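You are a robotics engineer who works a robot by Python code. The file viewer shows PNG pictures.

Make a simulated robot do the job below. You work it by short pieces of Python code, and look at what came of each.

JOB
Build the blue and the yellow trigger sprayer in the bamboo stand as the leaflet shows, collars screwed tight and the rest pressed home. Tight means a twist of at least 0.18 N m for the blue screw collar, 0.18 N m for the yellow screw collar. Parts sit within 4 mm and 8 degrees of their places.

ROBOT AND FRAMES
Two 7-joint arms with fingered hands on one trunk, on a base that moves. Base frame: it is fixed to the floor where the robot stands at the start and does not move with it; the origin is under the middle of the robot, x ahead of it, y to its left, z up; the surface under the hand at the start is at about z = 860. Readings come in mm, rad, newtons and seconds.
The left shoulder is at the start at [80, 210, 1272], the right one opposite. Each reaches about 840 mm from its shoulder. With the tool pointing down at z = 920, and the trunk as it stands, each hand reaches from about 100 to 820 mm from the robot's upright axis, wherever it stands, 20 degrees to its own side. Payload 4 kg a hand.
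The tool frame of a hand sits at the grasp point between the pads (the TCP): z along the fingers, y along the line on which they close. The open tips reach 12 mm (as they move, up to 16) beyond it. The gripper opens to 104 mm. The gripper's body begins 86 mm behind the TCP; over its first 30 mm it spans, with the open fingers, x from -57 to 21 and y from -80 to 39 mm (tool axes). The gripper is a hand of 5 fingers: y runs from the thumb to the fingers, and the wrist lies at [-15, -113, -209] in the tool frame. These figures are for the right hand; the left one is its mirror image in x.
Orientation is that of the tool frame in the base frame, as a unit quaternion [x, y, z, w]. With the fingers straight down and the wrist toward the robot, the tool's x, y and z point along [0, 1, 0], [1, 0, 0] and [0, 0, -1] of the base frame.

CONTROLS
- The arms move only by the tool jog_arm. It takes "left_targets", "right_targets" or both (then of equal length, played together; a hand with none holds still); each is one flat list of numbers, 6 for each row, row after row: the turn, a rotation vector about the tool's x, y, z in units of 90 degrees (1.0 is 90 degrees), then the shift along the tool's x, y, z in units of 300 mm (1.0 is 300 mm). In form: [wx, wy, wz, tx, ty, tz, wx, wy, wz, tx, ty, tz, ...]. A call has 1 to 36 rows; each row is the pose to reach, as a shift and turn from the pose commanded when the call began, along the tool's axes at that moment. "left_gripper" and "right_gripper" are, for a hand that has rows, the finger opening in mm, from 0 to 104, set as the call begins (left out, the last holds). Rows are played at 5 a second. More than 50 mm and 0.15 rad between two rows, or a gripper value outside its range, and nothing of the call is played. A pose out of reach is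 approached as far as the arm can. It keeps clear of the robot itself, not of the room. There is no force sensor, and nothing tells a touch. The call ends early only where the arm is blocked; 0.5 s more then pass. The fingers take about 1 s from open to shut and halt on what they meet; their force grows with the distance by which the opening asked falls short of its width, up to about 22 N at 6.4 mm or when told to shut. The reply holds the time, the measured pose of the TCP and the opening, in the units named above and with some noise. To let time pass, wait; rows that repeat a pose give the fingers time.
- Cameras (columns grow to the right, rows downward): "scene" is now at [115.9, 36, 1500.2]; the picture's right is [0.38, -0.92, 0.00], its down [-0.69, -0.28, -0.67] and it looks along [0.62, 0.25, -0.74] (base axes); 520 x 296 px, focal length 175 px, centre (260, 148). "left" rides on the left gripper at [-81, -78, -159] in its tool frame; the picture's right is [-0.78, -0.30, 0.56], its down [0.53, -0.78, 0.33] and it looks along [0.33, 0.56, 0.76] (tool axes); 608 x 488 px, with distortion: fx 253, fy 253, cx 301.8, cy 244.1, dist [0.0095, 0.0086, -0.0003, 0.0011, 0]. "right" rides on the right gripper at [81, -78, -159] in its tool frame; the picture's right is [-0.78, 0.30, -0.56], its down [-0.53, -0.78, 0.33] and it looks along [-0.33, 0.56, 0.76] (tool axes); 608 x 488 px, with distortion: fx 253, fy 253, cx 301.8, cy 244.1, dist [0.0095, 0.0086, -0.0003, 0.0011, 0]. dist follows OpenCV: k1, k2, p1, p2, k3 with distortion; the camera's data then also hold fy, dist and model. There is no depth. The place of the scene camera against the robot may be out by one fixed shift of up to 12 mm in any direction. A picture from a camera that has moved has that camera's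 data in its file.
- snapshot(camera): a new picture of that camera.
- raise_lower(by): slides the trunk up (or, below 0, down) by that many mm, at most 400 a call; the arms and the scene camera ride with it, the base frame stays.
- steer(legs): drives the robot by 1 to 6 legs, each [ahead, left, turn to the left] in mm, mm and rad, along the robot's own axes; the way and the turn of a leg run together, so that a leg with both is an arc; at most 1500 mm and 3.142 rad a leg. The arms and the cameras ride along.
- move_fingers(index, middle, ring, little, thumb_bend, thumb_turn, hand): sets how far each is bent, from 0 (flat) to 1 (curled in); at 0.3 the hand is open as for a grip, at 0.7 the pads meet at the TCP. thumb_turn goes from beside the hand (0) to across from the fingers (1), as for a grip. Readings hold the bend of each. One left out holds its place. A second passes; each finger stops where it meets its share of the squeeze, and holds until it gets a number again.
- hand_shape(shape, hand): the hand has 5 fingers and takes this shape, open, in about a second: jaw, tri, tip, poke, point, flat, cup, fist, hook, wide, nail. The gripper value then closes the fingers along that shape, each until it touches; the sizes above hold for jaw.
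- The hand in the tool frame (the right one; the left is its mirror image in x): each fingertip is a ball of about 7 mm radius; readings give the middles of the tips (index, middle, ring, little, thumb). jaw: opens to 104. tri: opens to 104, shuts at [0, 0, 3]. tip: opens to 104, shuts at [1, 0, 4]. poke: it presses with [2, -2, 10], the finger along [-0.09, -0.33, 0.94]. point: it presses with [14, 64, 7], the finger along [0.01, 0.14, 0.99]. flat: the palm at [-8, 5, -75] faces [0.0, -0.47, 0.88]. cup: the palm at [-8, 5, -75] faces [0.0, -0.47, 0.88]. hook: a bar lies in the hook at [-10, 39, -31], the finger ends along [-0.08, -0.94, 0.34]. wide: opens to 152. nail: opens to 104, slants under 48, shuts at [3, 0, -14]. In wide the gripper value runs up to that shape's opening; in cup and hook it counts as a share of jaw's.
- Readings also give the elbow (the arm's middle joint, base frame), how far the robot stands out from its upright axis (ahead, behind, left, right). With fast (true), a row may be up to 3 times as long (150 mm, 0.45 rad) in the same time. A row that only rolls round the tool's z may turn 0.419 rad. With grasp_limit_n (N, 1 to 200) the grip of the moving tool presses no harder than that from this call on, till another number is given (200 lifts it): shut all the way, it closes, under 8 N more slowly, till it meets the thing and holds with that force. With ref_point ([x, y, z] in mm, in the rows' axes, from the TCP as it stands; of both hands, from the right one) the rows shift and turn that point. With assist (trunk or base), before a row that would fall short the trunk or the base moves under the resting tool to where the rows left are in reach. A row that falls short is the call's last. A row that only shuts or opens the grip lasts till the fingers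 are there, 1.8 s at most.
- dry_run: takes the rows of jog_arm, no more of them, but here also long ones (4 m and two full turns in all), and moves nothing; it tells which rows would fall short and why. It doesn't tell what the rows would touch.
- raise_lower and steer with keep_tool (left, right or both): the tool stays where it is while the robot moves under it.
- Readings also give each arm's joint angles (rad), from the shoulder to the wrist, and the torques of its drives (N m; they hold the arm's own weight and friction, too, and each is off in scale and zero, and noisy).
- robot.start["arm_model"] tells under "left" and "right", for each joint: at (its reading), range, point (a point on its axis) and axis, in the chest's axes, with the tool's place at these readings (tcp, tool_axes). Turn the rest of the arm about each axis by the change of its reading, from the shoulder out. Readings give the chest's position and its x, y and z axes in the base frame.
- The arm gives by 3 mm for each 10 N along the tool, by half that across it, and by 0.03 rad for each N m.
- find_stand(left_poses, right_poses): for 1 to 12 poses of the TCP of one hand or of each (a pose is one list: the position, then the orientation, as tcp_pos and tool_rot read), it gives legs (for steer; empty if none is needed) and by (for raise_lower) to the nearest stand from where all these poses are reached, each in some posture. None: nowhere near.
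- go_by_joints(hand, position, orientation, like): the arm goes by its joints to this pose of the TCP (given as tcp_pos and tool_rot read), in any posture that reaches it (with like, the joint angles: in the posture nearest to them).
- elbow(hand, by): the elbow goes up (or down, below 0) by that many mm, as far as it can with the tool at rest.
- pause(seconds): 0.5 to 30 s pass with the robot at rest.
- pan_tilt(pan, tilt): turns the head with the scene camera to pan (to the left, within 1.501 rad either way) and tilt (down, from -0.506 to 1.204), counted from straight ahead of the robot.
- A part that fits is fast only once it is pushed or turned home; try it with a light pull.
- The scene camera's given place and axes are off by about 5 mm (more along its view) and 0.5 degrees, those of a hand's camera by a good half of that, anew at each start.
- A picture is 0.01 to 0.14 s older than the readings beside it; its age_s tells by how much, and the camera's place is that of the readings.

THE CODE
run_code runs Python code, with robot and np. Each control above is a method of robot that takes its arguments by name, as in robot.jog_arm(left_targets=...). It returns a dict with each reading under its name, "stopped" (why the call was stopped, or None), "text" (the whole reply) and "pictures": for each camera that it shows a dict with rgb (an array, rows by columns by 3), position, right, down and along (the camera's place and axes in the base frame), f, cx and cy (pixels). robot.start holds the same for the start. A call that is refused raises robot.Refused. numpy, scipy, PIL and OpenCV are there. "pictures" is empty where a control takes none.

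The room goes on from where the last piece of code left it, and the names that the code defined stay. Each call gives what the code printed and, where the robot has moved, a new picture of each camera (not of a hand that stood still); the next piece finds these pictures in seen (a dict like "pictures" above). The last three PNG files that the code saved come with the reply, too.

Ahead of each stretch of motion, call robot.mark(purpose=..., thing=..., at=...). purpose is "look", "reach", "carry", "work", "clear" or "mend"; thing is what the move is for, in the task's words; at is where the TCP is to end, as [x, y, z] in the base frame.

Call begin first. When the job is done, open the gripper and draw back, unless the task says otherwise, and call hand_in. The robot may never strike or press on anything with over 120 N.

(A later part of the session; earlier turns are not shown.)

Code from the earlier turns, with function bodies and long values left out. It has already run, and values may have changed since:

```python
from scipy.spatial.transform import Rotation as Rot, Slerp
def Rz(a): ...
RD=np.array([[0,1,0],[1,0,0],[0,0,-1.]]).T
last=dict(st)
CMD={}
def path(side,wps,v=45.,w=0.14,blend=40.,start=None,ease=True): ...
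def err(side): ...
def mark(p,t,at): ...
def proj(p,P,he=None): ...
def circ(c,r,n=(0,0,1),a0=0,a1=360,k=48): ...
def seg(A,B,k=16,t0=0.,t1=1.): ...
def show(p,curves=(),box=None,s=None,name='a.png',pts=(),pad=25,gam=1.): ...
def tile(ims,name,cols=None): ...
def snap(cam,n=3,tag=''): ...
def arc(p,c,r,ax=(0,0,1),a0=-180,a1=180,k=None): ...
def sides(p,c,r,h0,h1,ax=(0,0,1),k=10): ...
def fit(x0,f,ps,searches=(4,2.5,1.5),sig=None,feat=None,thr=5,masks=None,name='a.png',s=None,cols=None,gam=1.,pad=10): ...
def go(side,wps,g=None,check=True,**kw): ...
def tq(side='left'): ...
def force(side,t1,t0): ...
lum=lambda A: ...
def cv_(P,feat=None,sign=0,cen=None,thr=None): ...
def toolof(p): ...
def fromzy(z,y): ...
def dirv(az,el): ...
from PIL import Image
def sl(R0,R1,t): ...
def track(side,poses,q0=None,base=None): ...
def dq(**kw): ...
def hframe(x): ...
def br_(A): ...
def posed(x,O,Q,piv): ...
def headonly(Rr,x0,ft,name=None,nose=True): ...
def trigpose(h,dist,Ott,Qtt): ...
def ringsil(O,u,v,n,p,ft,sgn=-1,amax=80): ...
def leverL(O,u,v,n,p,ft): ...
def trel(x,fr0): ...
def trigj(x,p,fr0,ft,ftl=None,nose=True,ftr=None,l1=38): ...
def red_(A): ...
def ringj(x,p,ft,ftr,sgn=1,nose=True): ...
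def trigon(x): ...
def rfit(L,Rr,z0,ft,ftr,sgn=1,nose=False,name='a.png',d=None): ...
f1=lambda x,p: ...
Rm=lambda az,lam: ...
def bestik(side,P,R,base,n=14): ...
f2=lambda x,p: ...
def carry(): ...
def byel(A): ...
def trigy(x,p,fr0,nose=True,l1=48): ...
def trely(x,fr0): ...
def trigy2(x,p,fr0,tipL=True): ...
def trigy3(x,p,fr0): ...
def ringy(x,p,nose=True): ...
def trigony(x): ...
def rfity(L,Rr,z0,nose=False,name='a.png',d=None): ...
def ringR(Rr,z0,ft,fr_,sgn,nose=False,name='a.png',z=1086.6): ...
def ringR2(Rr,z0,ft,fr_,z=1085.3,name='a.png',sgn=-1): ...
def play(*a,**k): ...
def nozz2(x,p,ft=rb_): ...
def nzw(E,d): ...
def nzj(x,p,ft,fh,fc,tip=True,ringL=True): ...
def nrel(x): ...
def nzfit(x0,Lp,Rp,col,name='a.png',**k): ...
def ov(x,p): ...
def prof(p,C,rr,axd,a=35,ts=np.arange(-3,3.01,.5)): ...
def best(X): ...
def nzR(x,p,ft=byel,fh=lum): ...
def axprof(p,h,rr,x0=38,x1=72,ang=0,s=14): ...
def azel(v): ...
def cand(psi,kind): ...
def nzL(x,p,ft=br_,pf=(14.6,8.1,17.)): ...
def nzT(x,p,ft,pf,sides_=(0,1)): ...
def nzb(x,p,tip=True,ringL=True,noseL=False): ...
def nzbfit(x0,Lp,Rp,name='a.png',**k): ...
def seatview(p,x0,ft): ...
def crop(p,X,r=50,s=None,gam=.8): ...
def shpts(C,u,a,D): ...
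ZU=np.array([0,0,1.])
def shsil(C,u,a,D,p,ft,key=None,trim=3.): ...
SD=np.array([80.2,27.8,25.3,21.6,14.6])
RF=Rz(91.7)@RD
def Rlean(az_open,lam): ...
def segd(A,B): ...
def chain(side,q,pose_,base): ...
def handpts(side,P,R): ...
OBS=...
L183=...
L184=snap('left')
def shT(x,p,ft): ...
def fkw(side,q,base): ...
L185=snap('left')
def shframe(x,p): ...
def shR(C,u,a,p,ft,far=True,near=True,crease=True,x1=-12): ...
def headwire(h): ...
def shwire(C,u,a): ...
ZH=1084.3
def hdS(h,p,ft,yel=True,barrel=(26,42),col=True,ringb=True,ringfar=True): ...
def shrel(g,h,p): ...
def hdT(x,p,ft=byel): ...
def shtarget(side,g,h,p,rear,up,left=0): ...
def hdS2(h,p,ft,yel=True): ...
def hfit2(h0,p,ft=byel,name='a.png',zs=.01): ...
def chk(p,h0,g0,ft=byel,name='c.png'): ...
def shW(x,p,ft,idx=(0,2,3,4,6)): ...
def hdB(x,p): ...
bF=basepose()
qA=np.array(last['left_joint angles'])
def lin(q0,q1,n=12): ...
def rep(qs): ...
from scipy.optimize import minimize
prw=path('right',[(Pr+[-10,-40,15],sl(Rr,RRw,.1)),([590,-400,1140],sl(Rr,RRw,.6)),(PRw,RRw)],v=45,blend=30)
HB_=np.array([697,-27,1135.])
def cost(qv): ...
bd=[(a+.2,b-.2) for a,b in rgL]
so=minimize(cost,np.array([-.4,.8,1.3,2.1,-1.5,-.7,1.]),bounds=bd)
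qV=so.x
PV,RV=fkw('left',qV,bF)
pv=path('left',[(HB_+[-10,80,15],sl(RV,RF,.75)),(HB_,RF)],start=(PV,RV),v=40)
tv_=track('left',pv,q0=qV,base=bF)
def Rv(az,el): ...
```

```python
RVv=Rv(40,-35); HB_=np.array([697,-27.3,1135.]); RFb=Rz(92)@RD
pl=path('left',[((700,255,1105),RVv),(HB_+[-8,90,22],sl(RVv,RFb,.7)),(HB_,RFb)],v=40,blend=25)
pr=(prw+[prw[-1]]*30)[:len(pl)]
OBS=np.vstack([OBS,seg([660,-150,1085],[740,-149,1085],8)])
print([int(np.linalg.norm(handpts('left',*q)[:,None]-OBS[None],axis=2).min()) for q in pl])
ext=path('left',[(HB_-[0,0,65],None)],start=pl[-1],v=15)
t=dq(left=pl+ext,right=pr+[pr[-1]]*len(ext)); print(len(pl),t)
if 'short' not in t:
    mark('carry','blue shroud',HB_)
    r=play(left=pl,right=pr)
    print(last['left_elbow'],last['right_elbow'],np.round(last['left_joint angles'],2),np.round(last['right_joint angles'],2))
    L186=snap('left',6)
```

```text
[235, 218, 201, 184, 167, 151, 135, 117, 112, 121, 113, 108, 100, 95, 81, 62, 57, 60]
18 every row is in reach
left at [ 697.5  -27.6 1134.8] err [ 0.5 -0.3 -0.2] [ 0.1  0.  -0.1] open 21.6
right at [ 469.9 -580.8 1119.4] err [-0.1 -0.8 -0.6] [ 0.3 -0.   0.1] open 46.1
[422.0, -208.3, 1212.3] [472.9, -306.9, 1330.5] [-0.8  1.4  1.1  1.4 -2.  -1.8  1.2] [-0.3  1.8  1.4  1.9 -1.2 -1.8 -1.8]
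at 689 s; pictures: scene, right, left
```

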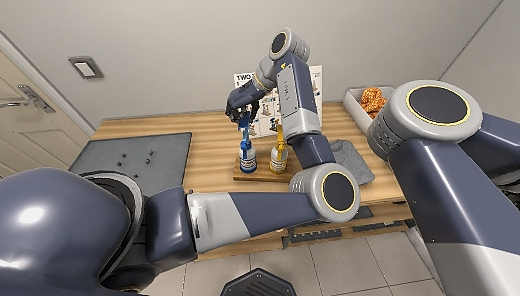

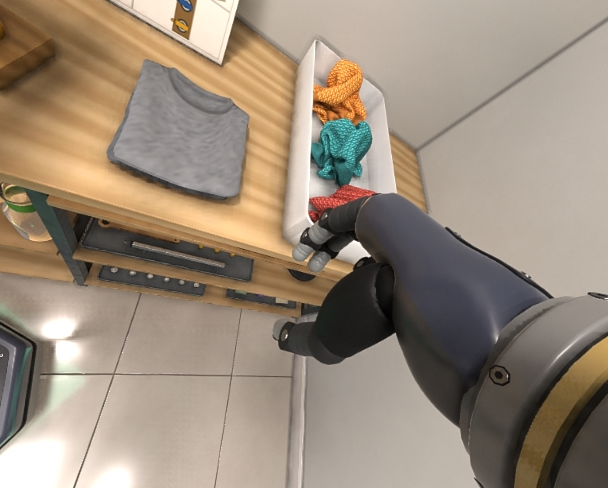

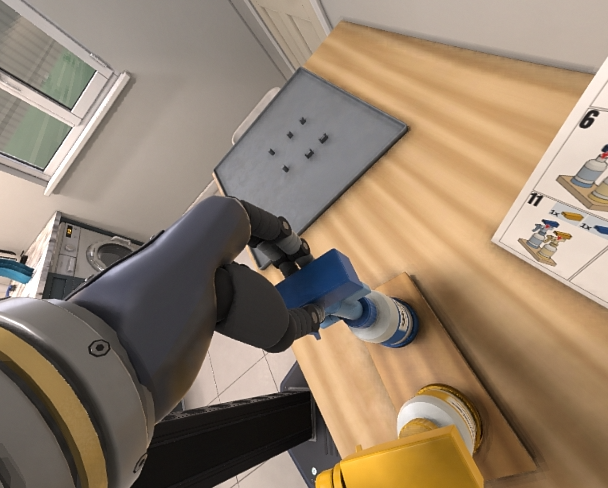

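```python
def shL(C,u,a,p,ft,idx=None,x1=10):
    "rear half of the shroud as the left camera sees it"
    L,W,H,cl,fh=SD; v=np.cross(u,a)
    if v@(C-p['position'])<0: v=-v
    X=lambda x,y,z:C+u*x+v*y+a*z; m=X(-10,0,-10)
    o=[cv_(seg(X(-37,W/2-.3,-.3),X(x1,W/2-.3,-.3),16),ft,-1,m),cv_(seg(X(-L/2,W/2,-3),X(-L/2,W/2,-H+3),8),ft,-1,m),
       cv_(seg(X(-L/2,W/2-3,-H),X(-L/2,-W/2+3,-H),8),ft,-1,m),cv_(seg(X(-37,-W/2,-H),X(-10,-W/2,-H),10),ft,-1,m),
       cv_(seg(X(-36,-W/2+.3,-.6),X(-10,-W/2+.3,-.6),10),lum,0,X(-20,0,0)),cv_(seg(X(-L/2+.3,W/2-4,-.6),X(-L/2+.3,-W/2+4,-.6),8),lum,0,X(-20,0,0))]
    return o if idx is None else [o[i] for i in idx]
gb0=fit([4.7,2.4,-3.1,0,0,0],lambda x,p:shL(*shframe(x,p),p,br_,(0,1,2,3)),[L183],searches=(3,2,1.5),sig=[2,2,.3,.01,.01,2],masks=[None],thr=5,name=None)
gb=fit([3.9,1.5,-5.2,0,0,0],lambda x,p:shL(*shframe(x,p),p,br_,(0,1,2,3)),[L184,L185],searches=(3,2,1.5),sig=[2,2,.7,2,2,2],masks=[None]*2,thr=5,name='a.png',gam=.8)
def finwire(h):
    T,e,s,a=hframe(h); Ct=T-a*51.5
    F=lambda x,y,z:T-e*x+s*y+a*z
    return [circ(T,10.3,a),circ(Ct,17.5,a),circ(Ct-a*21.3,17.5,a)]+[np.array([F(10,y,0),F(35,y,0),F(35,y,-20),F(10,y,-20)]) for y in(-2.5,2.5)]+list(sides(L186,T,10.3,-51,0,a))
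hBw=np.r_[694,-27.3,ZH,182.1,0,0]
show(L186,finwire(hBw)+shwire(*shframe(gb,L186)),name='b.png',s=10,gam=.6,box=(275,240,400,350));
show(L186,[],name='c.png',s=10,gam=.6,box=(275,240,400,350));
```

```text
fit [ 4.5  2.6 -3.1  0.  -0.  -0.1] sd [0.3 0.3 0.3 0.  0.  0.6] med 0.14 n 32
fit [ 4.   1.1 -6.6  1.  -2.7 -0.3] sd [0.7 1.7 2.1 2.7 1.4 0.9] med 0.13 n 71
b.png box (275, 240, 400, 350) scale 10
c.png box (275, 240, 400, 350) scale 10
at 689 s; pictures: a.png, b.png, c.png
```

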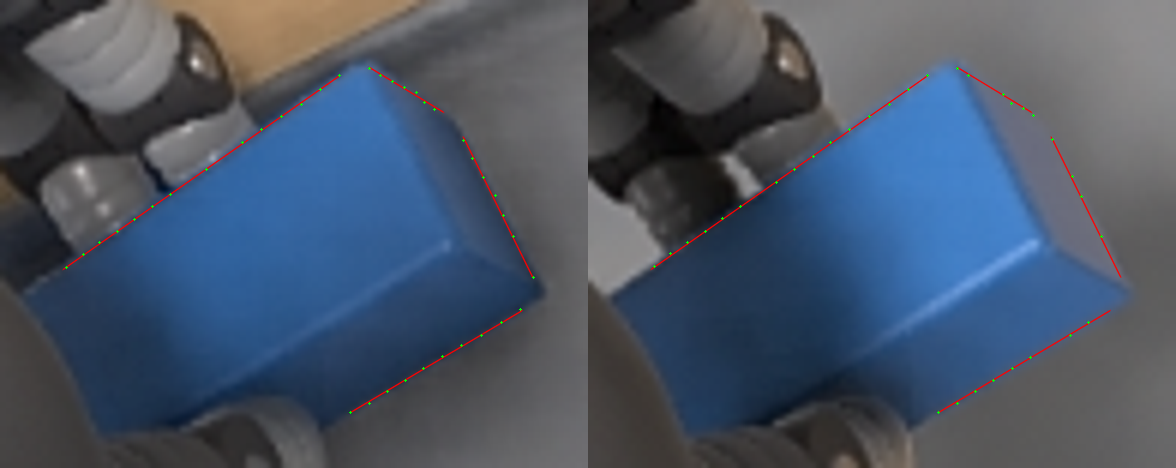

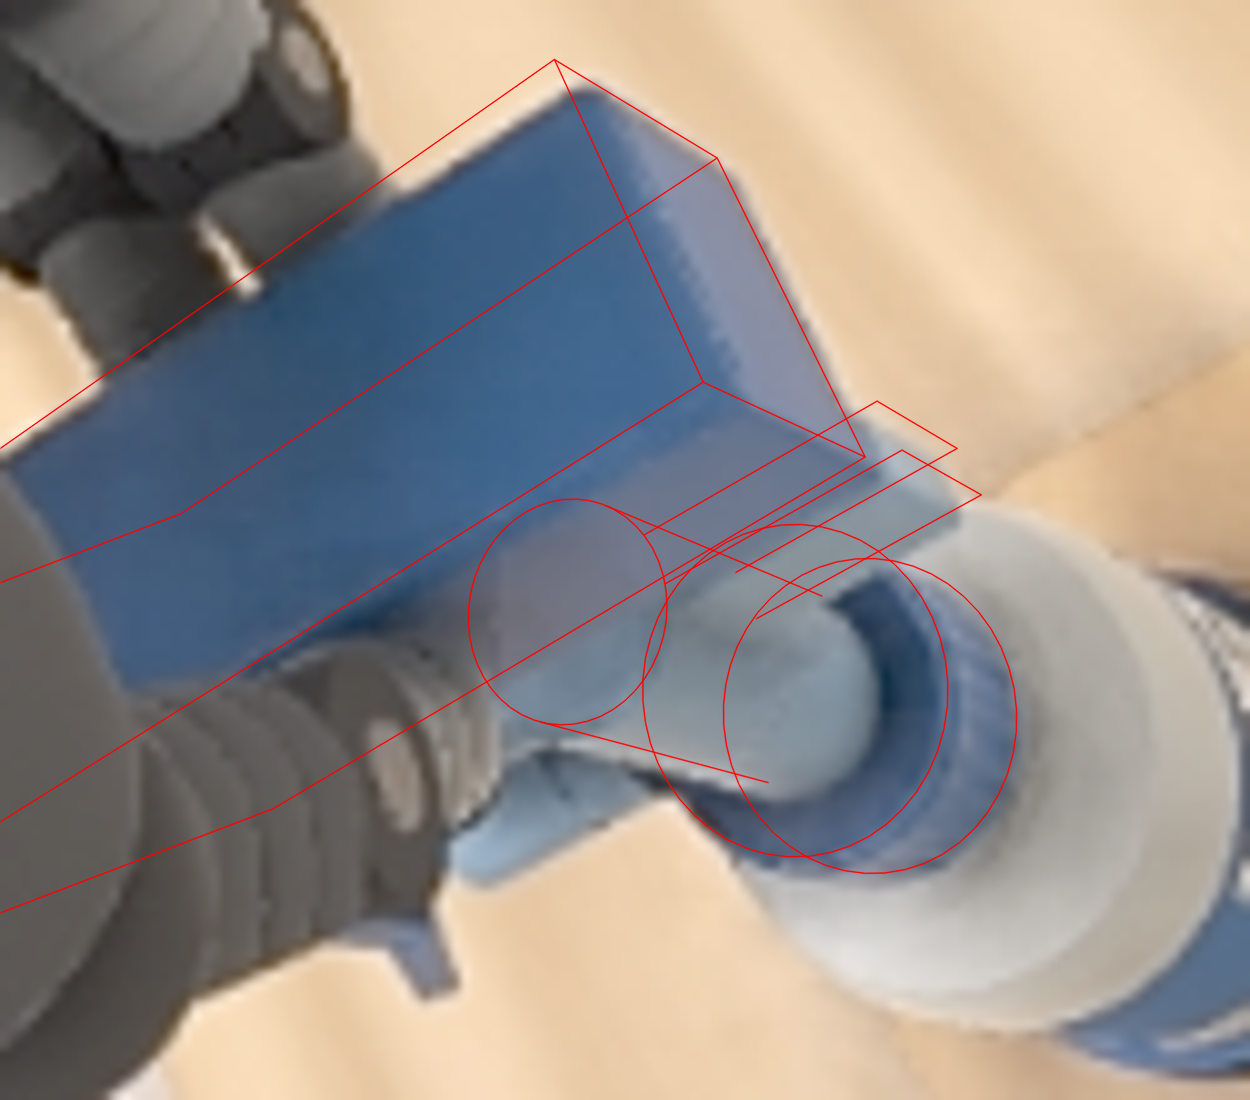

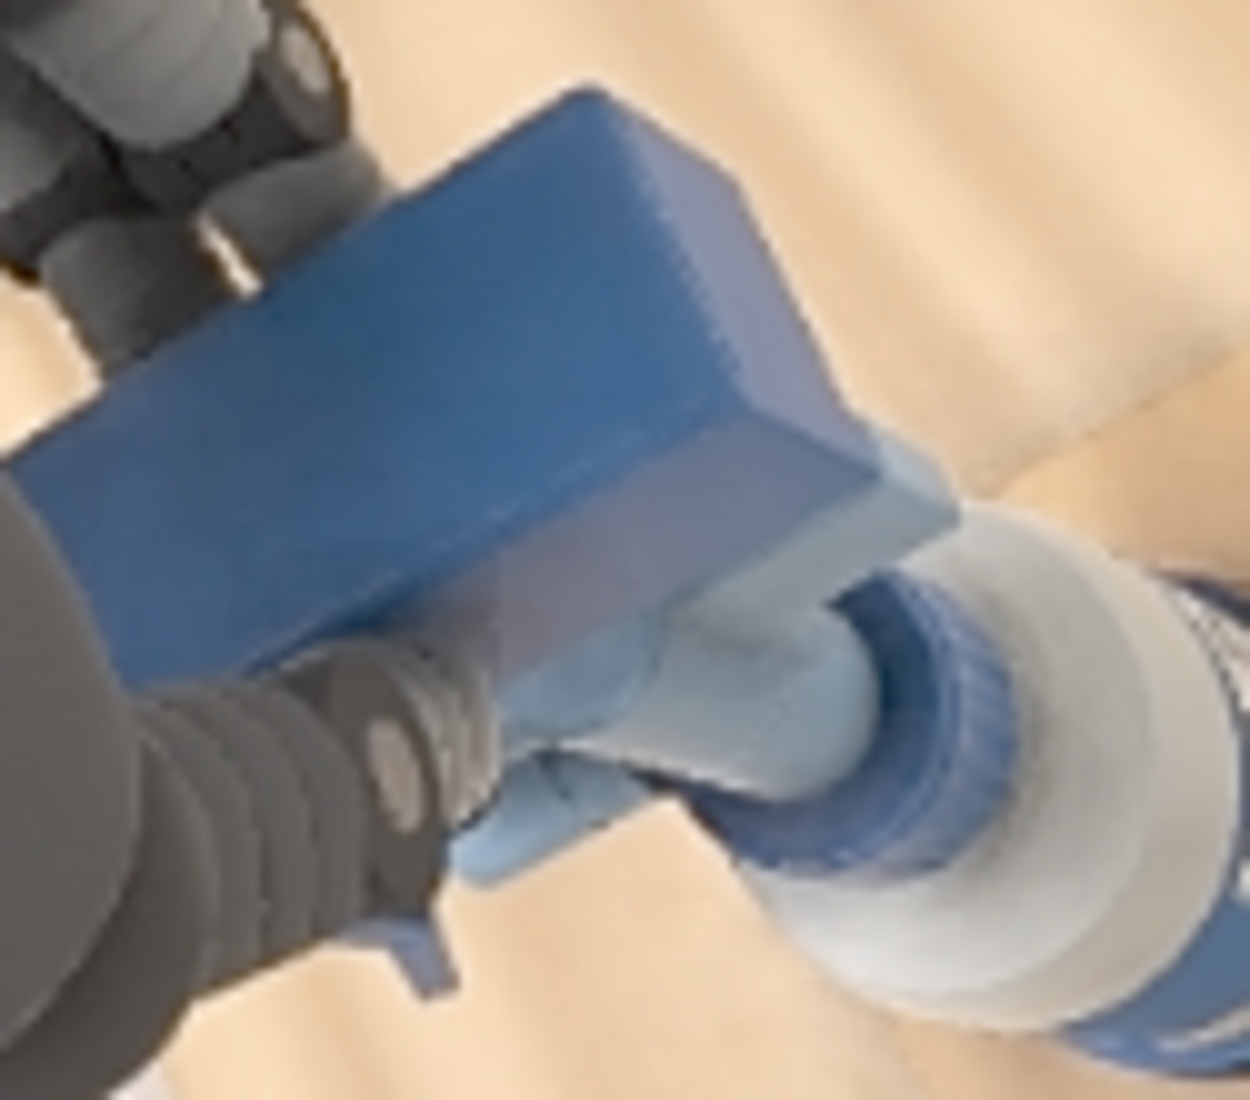

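```python
def shL2(C,u,a,p,idx=None,x1=10):
    L,W,H,cl,fh=SD; v=np.cross(u,a)
    if v@(C-p['position'])<0: v=-v
    X=lambda x,y,z:C+u*x+v*y+a*z; m=X(-10,0,-10)
    o=[cv_(seg(X(-37,W/2-.3,-.3),X(x1,W/2-.3,-.3),18),br_,-1,m),cv_(seg(X(-L/2,W/2,-3),X(-L/2,W/2,-H+3),8),lum,1,m),
       cv_(seg(X(-L/2,W/2-3,-H),X(-L/2,-W/2+3,-H),8),lum,1,m),cv_(seg(X(-37,-W/2,-H),X(-10,-W/2,-H),10),lum,1,m),
       cv_(seg(X(-36,-W/2+.3,-.5),X(-8,-W/2+.3,-.5),12),br_,-1,X(-20,0,0)),cv_(seg(X(-L/2+.3,W/2-4,-.5),X(-L/2+.3,-W/2+4,-.5),8),br_,-1,X(-20,0,0))]
    return o if idx is None else [o[i] for i in idx]
gb1=fit([4,1.1,-5.5,1,3,0],lambda x,p:shL2(*shframe(x,p),p),[L186],searches=(4,2,1.5),sig=[1.5,1,1,3,5,2],masks=[None],thr=4,name='a.png',gam=.7)
def hdL(x,p,top=True,fin=True):
    h=np.r_[x[:2],ZH,x[2],0,0]; T,e,s,a=hframe(h); Ct=T-a*51.5; l=np.cross(ZU,-e); F=lambda xx,y,z:T-e*xx+l*y+a*z
    sd=sides(p,T,10.3,-45,-12,a,k=10); kn=0 if sd[0][0][1]<sd[1][0][1] else 1
    o=[cv_(arc(p,Ct-a*21.3,17.3,a,a0=-60,a1=60),br_,-1,Ct-a*10),cv_(sd[kn],lum,0,T-a*25)]
    if top: o+=[cv_(arc(p,T,10.1,a,a0=-60,a1=50),lum,0,T)]
    if fin: o+=[cv_(seg(F(15,-2.5,-x[4]),F(x[3]-3,-2.5,-x[4]),8),lum,0),cv_(seg(F(x[3],2.5,-8),F(x[3],2.5,-x[4]+2),5),br_,-1,F(20,0,-10))]
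    return o
hL=fit([693.5,-28.3,182.1,34,20],hdL,[L186],searches=(3,2,1.2),sig=[3,3,1,2,2],masks=[None],thr=2,name='b.png',gam=.7,s=10)
shrel(gb1,hL,L186); print(last['left_fingertips'])
```

```text
fit [ 2.  -1.2 -8.5 -1.3  1.1 -0.1] sd [0.7 1.2 2.1 1.  1.3 0.9] med 0.18 n 42
fit [693.6 -28.9 182.1  34.1  20.2] sd [0.2 0.2 0.9 0.6 1.2] med 0.1 n 45
shroud top centre rel head top (rear,left,up) [ 1.5 -0.6 58.6] bottom [ 1.  -0.1 36.6] yaw -0.1 front up 1.2 top leans left -1.4
[[-9.2, 18.1, 4.0], [7.9, 18.6, 3.1], [25.2, -4.5, -65.6], [36.6, -5.6, -70.7], [1.3, -18.6, 3.4]]
at 689 s; pictures: a.png, b.png
```

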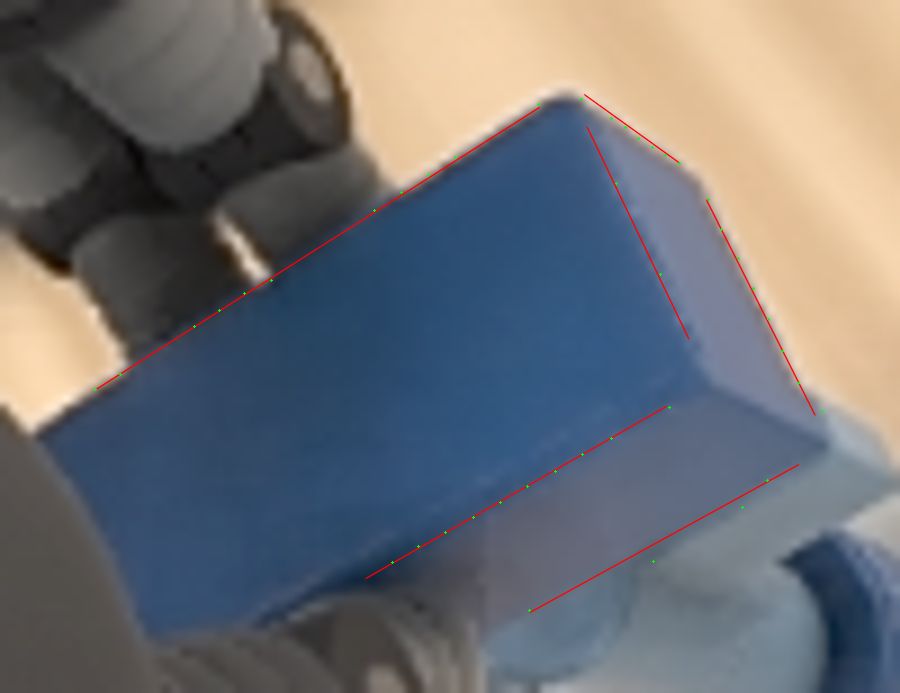

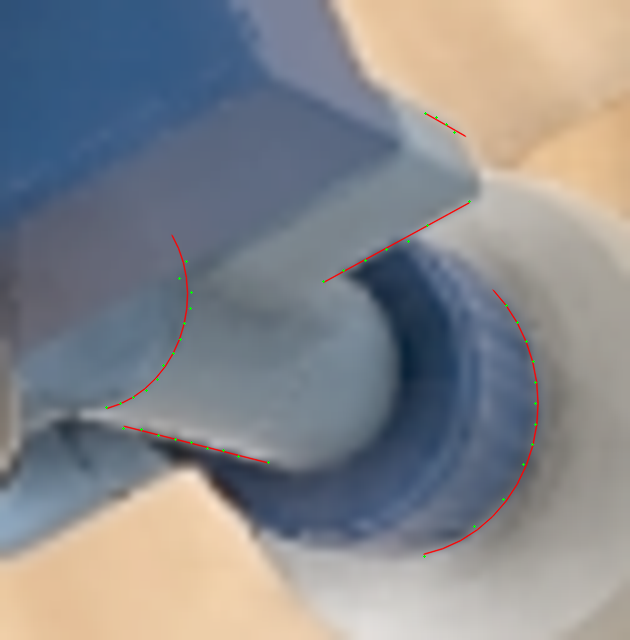

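```python
gr_=lambda A: np.asarray(A,float)[...,1]-np.asarray(A,float)[...,0]
gch=lambda A: np.asarray(A,float)[...,1]
def shL3(C,u,a,p,idx=None,x1=10):
    L,W,H,cl,fh=SD; v=np.cross(u,a)
    if v@(C-p['position'])<0: v=-v
    X=lambda x,y,z:C+u*x+v*y+a*z; m=X(-10,0,-10)
    o=[cv_(seg(X(-37,W/2-.3,-.3),X(x1,W/2-.3,-.3),18),br_,-1,m),cv_(seg(X(-L/2,W/2,-3),X(-L/2,W/2,-H+3),8),br_,-1,m),
       cv_(seg(X(-L/2,W/2-3,-H),X(-L/2,-W/2+6,-H),8),br_,-1,m),cv_(seg(X(-38,-W/2,-H),X(-8,-W/2,-H),14),gch,1,m),
       cv_(seg(X(-36,-W/2+.3,-.5),X(-8,-W/2+.3,-.5),12),br_,-1,X(-20,0,0)),cv_(seg(X(-L/2+.3,W/2-4,-.5),X(-L/2+.3,-W/2+4,-.5),8),br_,-1,X(-20,0,0))]
    return o if idx is None else [o[i] for i in idx]
def gz(x,z=-5.6): return np.r_[x[0],x[1],z,x[2:5]]
gA=gz(fit([4,1.4,0,-1.5,0],lambda x,p:shL3(*shframe(gz(x),p),p,(0,1,2,4,5)),[L184],searches=(3,2,1.5),sig=[2,2,2,2,2],masks=[None],thr=4,name=None))
g00=gz(fit([4.5,2.6,0,0,0],lambda x,p:shL3(*shframe(gz(x,-3.1),p),p,(0,1,2,4,5))+shL(*shframe(gz(x,-3.1),p),p,br_,(3,)),[L183],searches=(3,2,1.5),sig=[2,2,2,2,2],masks=[None],thr=4,name=None),-3.1)
gb1=gz(fit([3.3,1,0,3,0],lambda x,p:shL3(*shframe(gz(x),p),p),[L186],searches=(3,2,1.2),sig=[2,2,3,5,2],masks=[None],thr=3,name='a.png',gam=.7))
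shrel(gb1,hL,L186)
show(L186,finwire(np.r_[hL[:2],ZH,hL[2],0,0])+shwire(*shframe(gb1,L186)),name='b.png',s=10,gam=.6,box=(275,240,400,350));
```

```text
fit [ 4.2  1.3 -1.8 -2.7 -0.3] sd [0.8 0.3 1.5 2.7 1.4] med 0.12 n 31
fit [ 4.3  2.5 -0.8  0.9 -0.2] sd [0.2 0.3 0.9 0.8 0.7] med 0.11 n 40
fit [ 2.6  0.4 -0.7  1.6  0.7] sd [0.2 0.3 0.8 0.8 0.7] med 0.11 n 34
shroud top centre rel head top (rear,left,up) [ 0.9  0.9 55.7] bottom [ 0.3  1.2 33.7] yaw -0.8 front up 1.7 top leans left -0.8
b.png box (275, 240, 400, 350) scale 10
at 689 s; pictures: a.png, b.png
```

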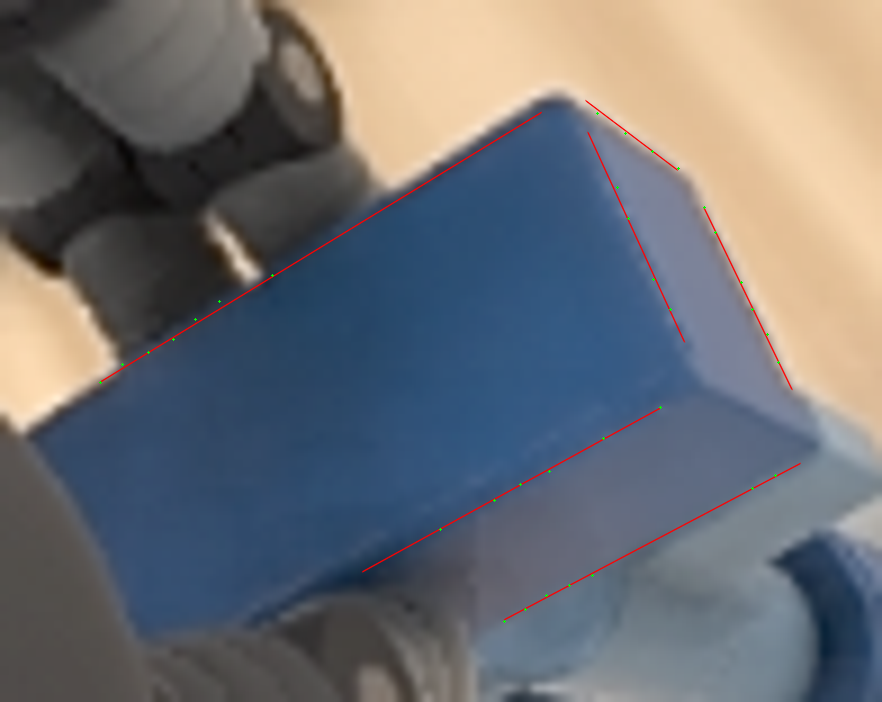

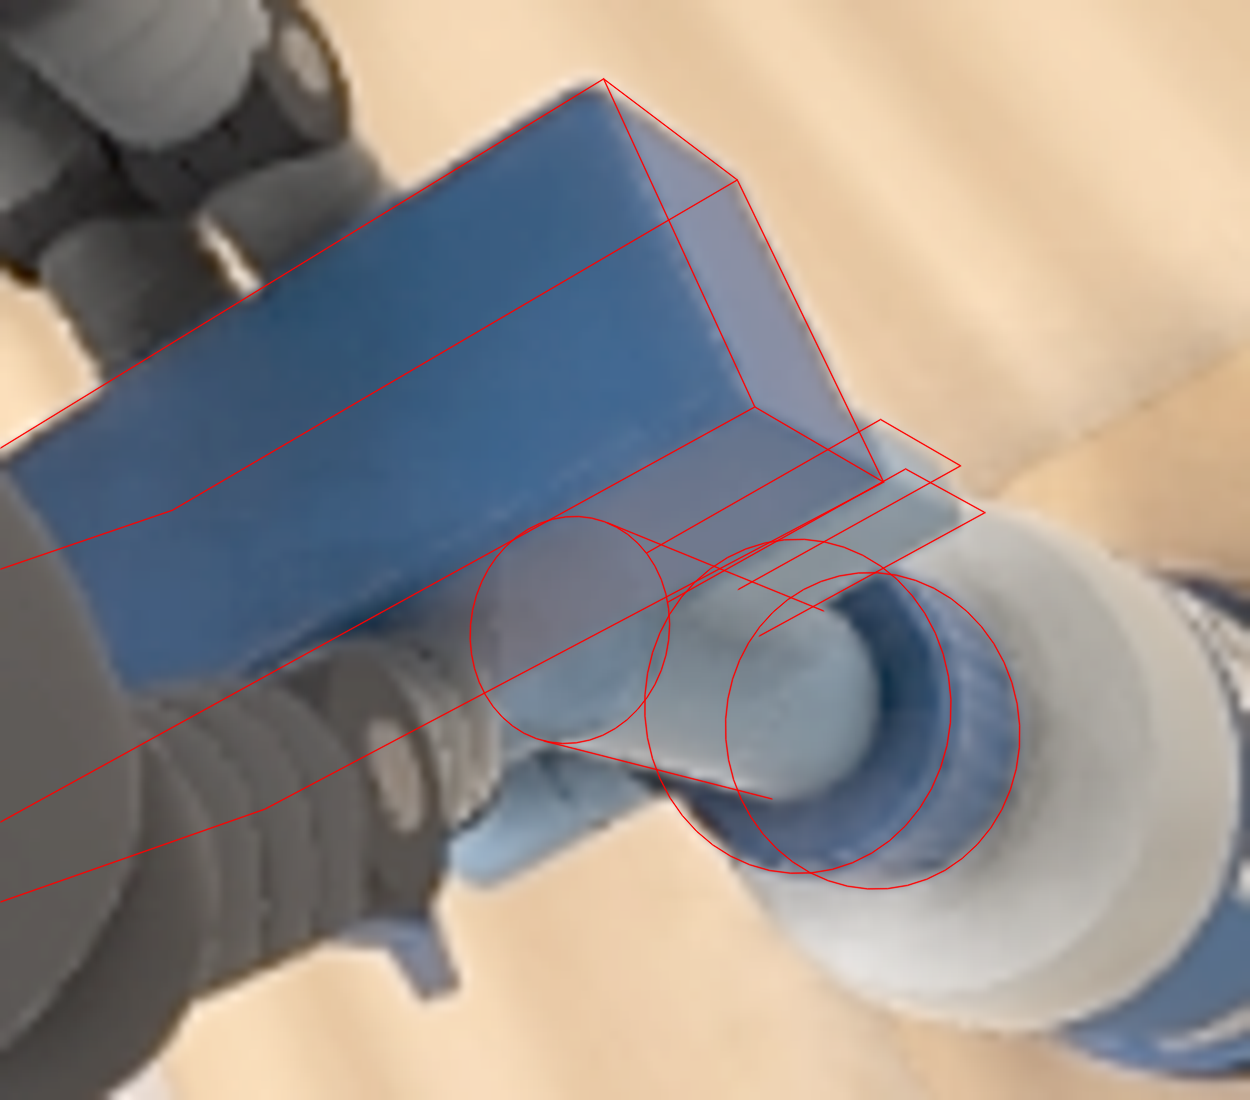

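```python
gbd=gb1.copy(); gbd[3:6]=[-.2,1.2,.6]
P2,R2=shtarget('left',gbd,hL[:3],L186,-0.8,28.5)
print(P2,CMD['left'][0],np.degrees(Rot.from_matrix(R2@CMD['left'][1].T).as_rotvec()))
mark('carry','blue shroud',P2-[0,0,25])
r=go('left',[(P2,R2)],v=8)
L187=snap('left',6)
def hdL2(x,p):
    h=np.r_[x[:2],ZH,182.1,0,0]; T,e,s,a=hframe(h); Ct=T-a*51.5
    sd=sides(p,T,10.3,-47,-30,a,k=8); kn=0 if sd[0][0][1]<sd[1][0][1] else 1
    return [cv_(arc(p,Ct-a*21.3,17.3,a,a0=-60,a1=60),br_,-1,Ct-a*10),cv_(sd[kn],lum,0,T-a*25),cv_(arc(p,Ct-a*1,10.3,a,a0=-70,a1=70),lum,-1,Ct)]
hc0=fit(hL[:2],hdL2,[L186],searches=(2.5,1.5),sig=[3,3],masks=[None],thr=2,name=None); DC=hL[:2]-hc0; print(DC)
def chkL(p,h0,g0,name='b.png',z=-5.6):
    hc=fit(h0[:2]-DC,hdL2,[p],searches=(3,2,1.2),sig=[3,3],masks=[None],thr=2,name=None); h=np.r_[hc+DC,h0[2]]
    g=gz(fit(g0[[0,1,3,4,5]],lambda x,p:shL3(*shframe(gz(x,z),p),p),[p],searches=(2.5,1.5,1.2),sig=[1,1,1.5,2,1],masks=[None],thr=3,name=None),z)
    shrel(g,h,p); show(p,finwire(np.r_[h[:2],ZH,h[2],0,0])[:5]+shwire(*shframe(g,p)),name=name,s=9,gam=.6,box=(275,240,410,350)); return h,g
hL2,gb2=chkL(L187,hL,gb1)
```

```text
[ 695.4  -28.3 1107.8] [ 697.   -27.3 1135. ] [-0.3 -1.3  0.7]
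left at [ 695.3  -27.9 1106.6] err [-0.1  0.4 -1.2] [ 0.1  0.  -0.3] open 21.7
fit [693.4 -28.6] sd [0.3 0.3] med 0.23 n 33
[ 0.2 -0.3]
fit [693.2 -27.9] sd [0.3 0.3] med 0.16 n 24
fit [ 2.2  0.2 -0.9  2.  -0.8] sd [0.2 0.3 0.7 0.7 0.7] med 0.1 n 31
shroud top centre rel head top (rear,left,up) [-0.1 -0.3 28.3] bottom [-0.4 -0.1  6.3] yaw 1.2 front up 0.8 top leans left -0.5
b.png box (275, 240, 410, 350) scale 9
at 690 s; pictures: scene, left, b.png
```

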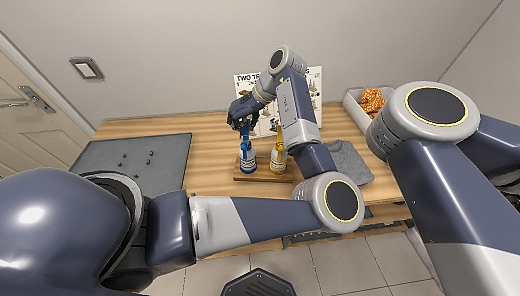

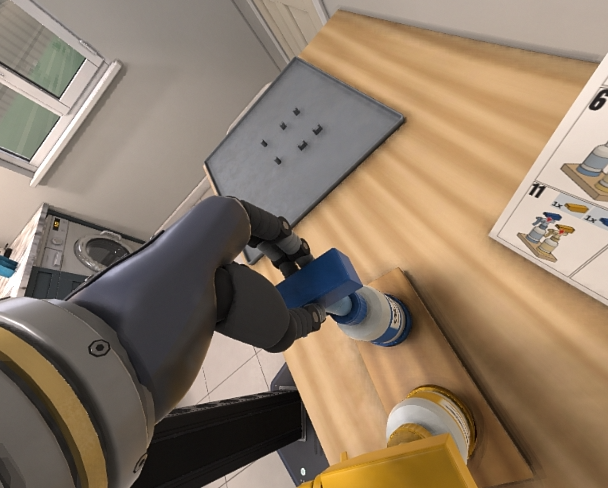

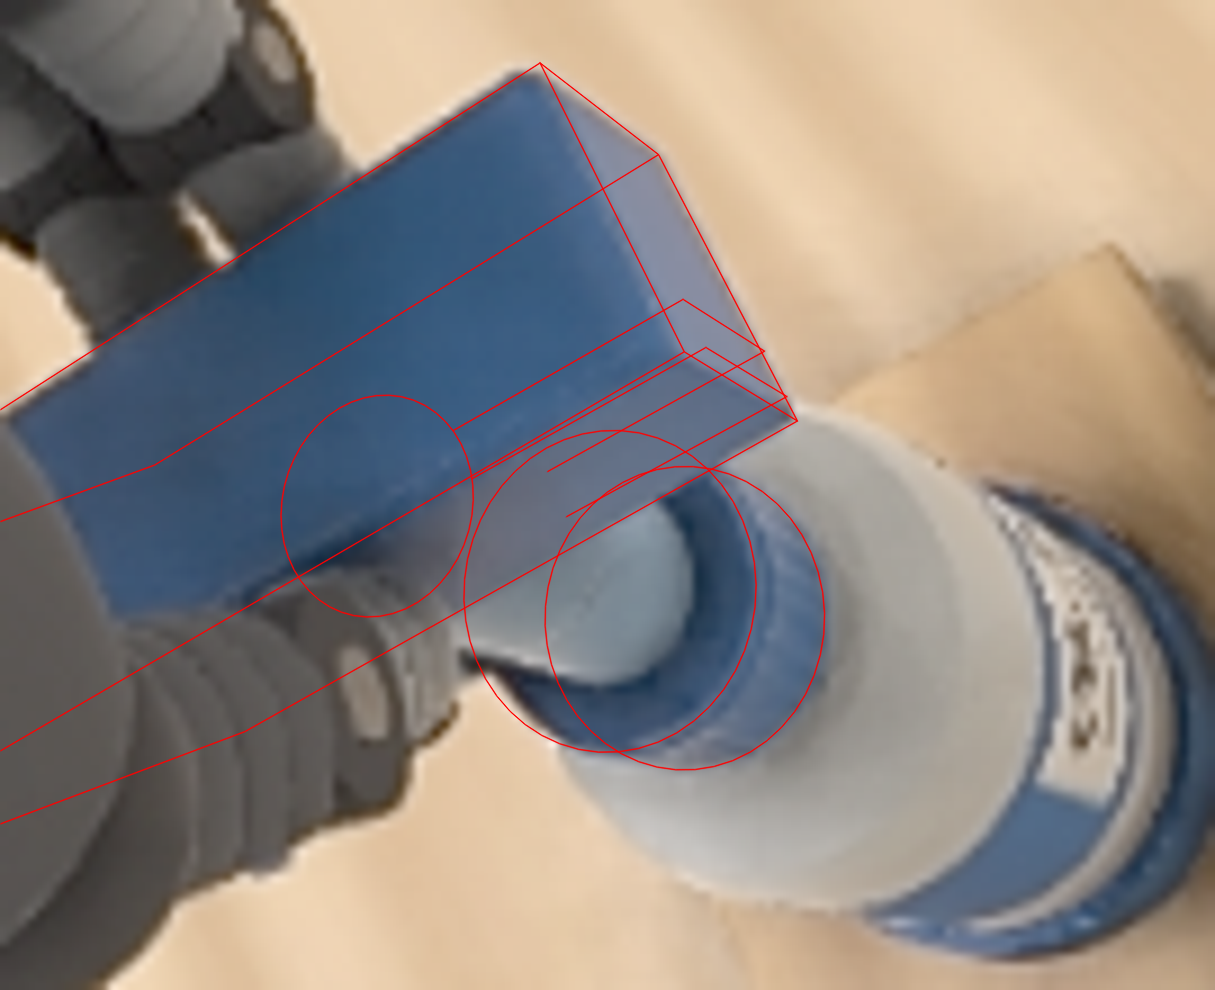

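```python
tL0=tq('left'); P,R=CMD['left']
r=go('left',[(P+[-.4,.1,-11],None)],v=3.5)
F=force('left',tq('left'),tL0); print(F)
L188=snap('left',5); hL3,gb3=chkL(L188,hL2,gb2)
if abs(F[2])<4 and abs(err('left')[0][2])<3 and abs(gb3[4]-gb2[4])<2.5:
    r=go('left',[(P+[-.6,.1,-21],None)],v=3.5)
    print(force('left',tq('left'),tL0))
    L189=snap('left',5); hL4,gb4=chkL(L189,hL3,gb3,name='c.png')
```

```text
left at [ 695.   -26.4 1095.6] err [-0.   1.8 -1.2] [ 0.1  0.1 -0.3] open 21.7
[-1.  -0.8 -0. ]
fit [692.2 -27.8] sd [0.3 0.3] med 0.16 n 23
fit [ 2.2  0.2 -0.8  1.8 -0.9] sd [0.2 0.3 0.6 0.7 0.6] med 0.13 n 39
shroud top centre rel head top (rear,left,up) [-0.6  0.1 17.5] bottom [-0.8  0.3 -4.5] yaw 1.4 front up 0.6 top leans left -0.5
b.png box (275, 240, 410, 350) scale 9
left at [ 696.   -27.5 1084.9] err [ 1.2  0.7 -1.9] [ 0.1  0.1 -0.2] open 20.4
[-0.7 -0.9  0.1]
fit [692.8 -27.7] sd [0.4 0.2] med 0.07 n 16
fit [ 1.7  0.2 -1.   2.4 -1. ] sd [0.3 0.3 0.9 0.9 0.6] med 0.15 n 33
shroud top centre rel head top (rear,left,up) [ 0.3 -0.3  7.2] bottom [ -0.1  -0.  -14.8] yaw 1.5 front up 1.2 top leans left -0.6
c.png box (275, 240, 410, 350) scale 9
at 693 s; pictures: scene, left, b.png, c.png
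```

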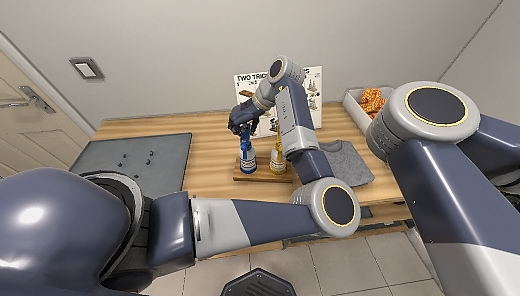

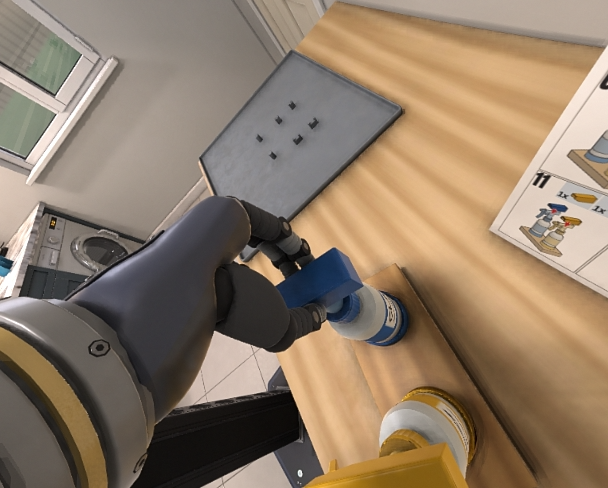

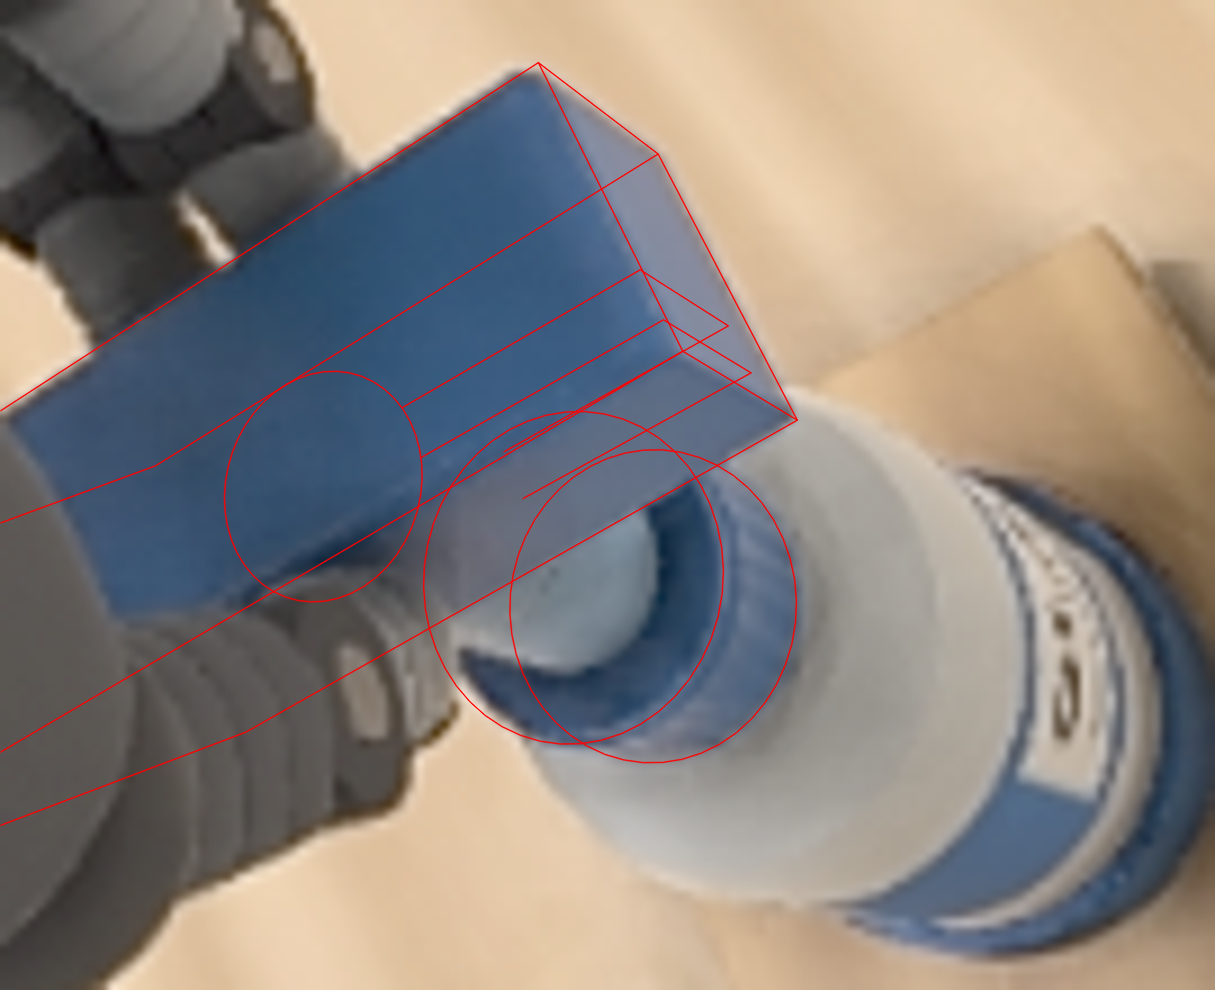

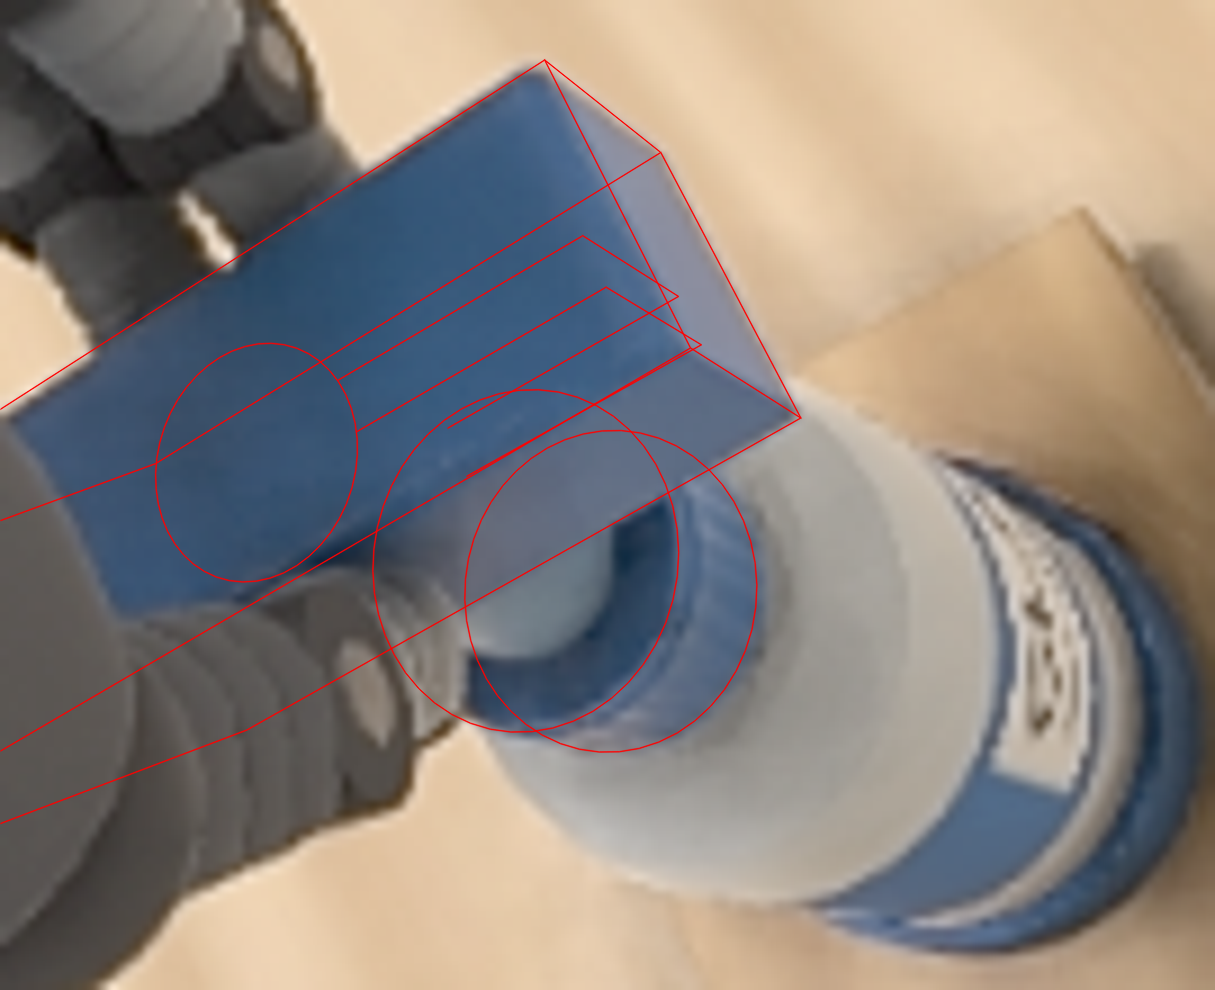

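```python
P,R=CMD['left']
mark('work','blue shroud',P-[0,0,5])
r=go('left',[(P+[-.9,0,-5],None,2.),(P+[-1.2,0,-12.5],None,1.8)],v=2,blend=1)
print(force('left',tq('left'),tL0))
L190=snap('left',5); hL5,gb5=chkL(L190,hL4,gb3,name='c.png')
```

```text
left at [ 693.4  -25.8 1079.8] err [-0.2  2.4  5.5] [ 0.2 -0.6 -0.2] open 21.2
[ -1.5   0.8 -17.6]
fit [692.8 -28.3] sd [0.3 0.4] med 0.24 n 22
fit [ 2.2  0.5 -0.7  2.5 -1.7] sd [0.2 0.5 0.7 0.9 0.9] med 0.1 n 30
shroud top centre rel head top (rear,left,up) [-2.5  1.2  1. ] bottom [ -2.8   1.4 -21. ] yaw 2.1 front up 0.7 top leans left -0.5
c.png box (275, 240, 410, 350) scale 9
at 695 s; pictures: scene, left, c.png
```

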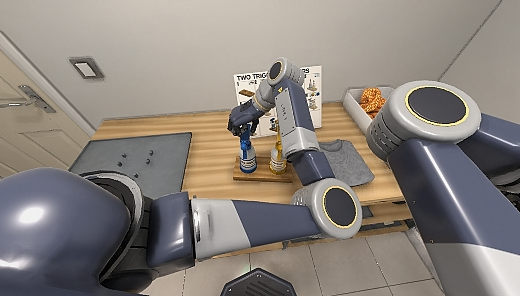

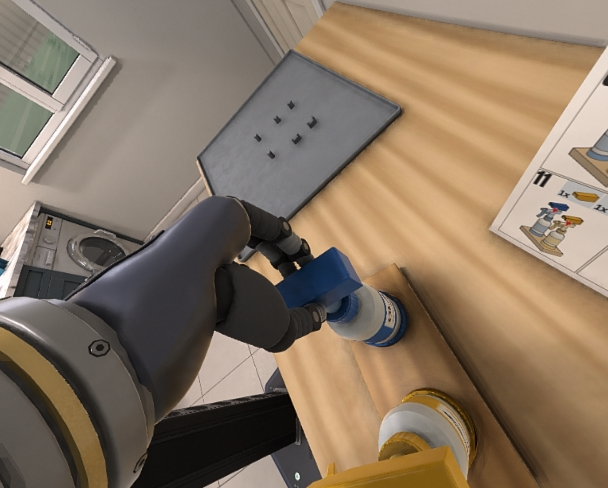

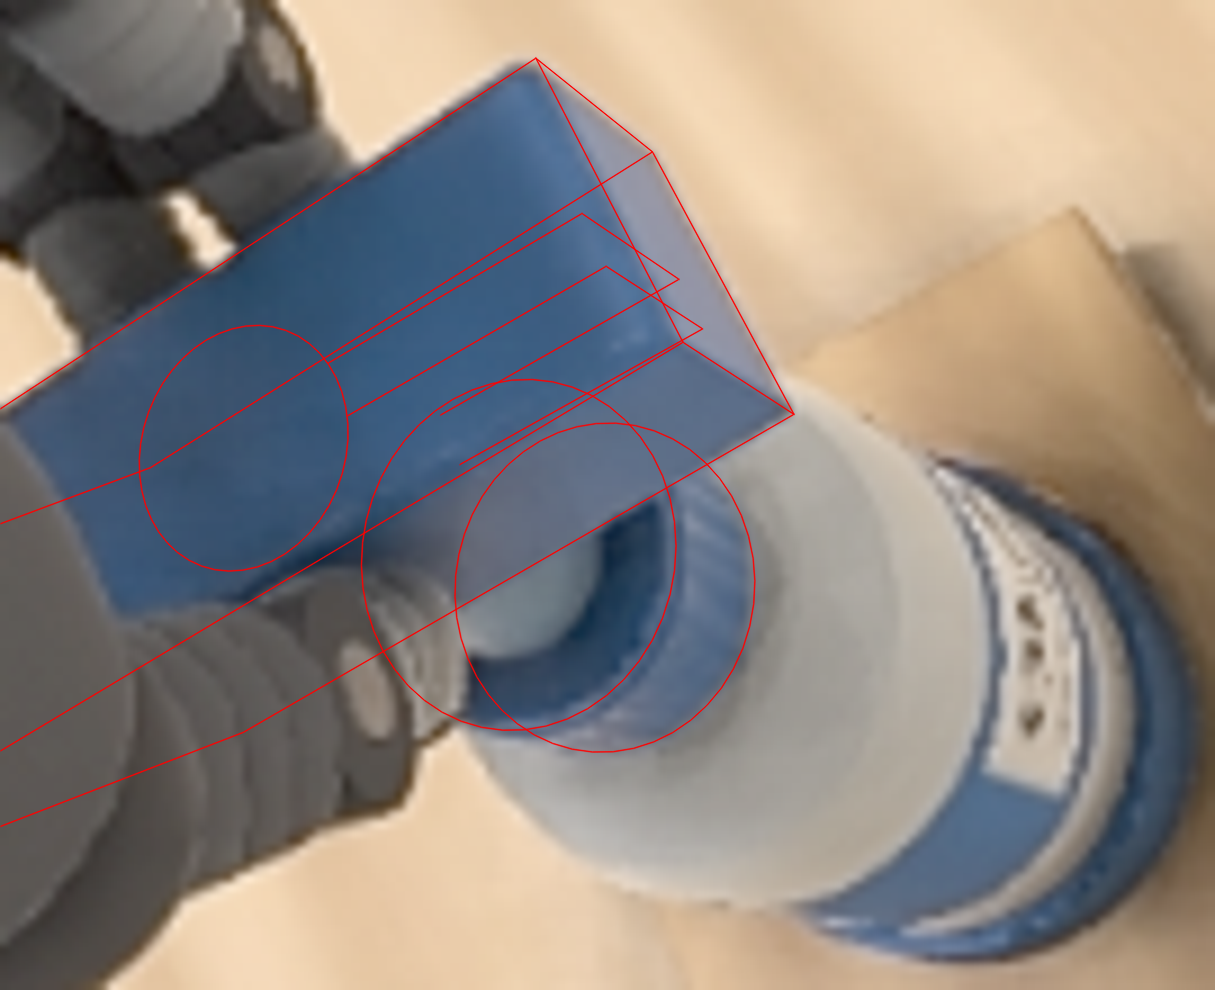

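```python
P,R=CMD['left']
mark('work','blue shroud',P+[0,0,13])
r=go('left',[(P+[0,0,13.5],None)],v=3.5)
print(force('left',tq('left'),tL0))
L191=snap('left',5)
bx=(300,245,415,355)
tile([show(p,[],box=bx,s=4,name=None,gam=.6) for p in (L189,L190,L191)],'a.png')
A=show(L190,[],box=bx,s=9,name=None,gam=.7); Bq=show(L191,[],box=bx,s=9,name=None,gam=.7)
Image.fromarray(np.dstack([A.mean(-1),Bq.mean(-1),Bq.mean(-1)]).astype(np.uint8)).save('b.png')
Ct=np.array([693,-28,1033.]); print([ (proj(p,Ct)[0],toolof(p)[0]) for p in (L189,L190,L191)])
```

```text
left at [ 695.2  -27.3 1085.7] err [ 1.6  0.9 -2.1] [ 0.1  0.  -0.2] open 21.2
[ 0.7 -0.5  1.2]
[(array([332.2, 301.3]), array([ 695.2,  -28.4, 1085.9])), (array([331.1, 300. ]), array([ 692.9,  -27.8, 1079.7])), (array([332.7, 301.4]), array([ 694.7,  -28.1, 1085.8]))]
at 696 s; pictures: scene, left, a.png, b.png
```

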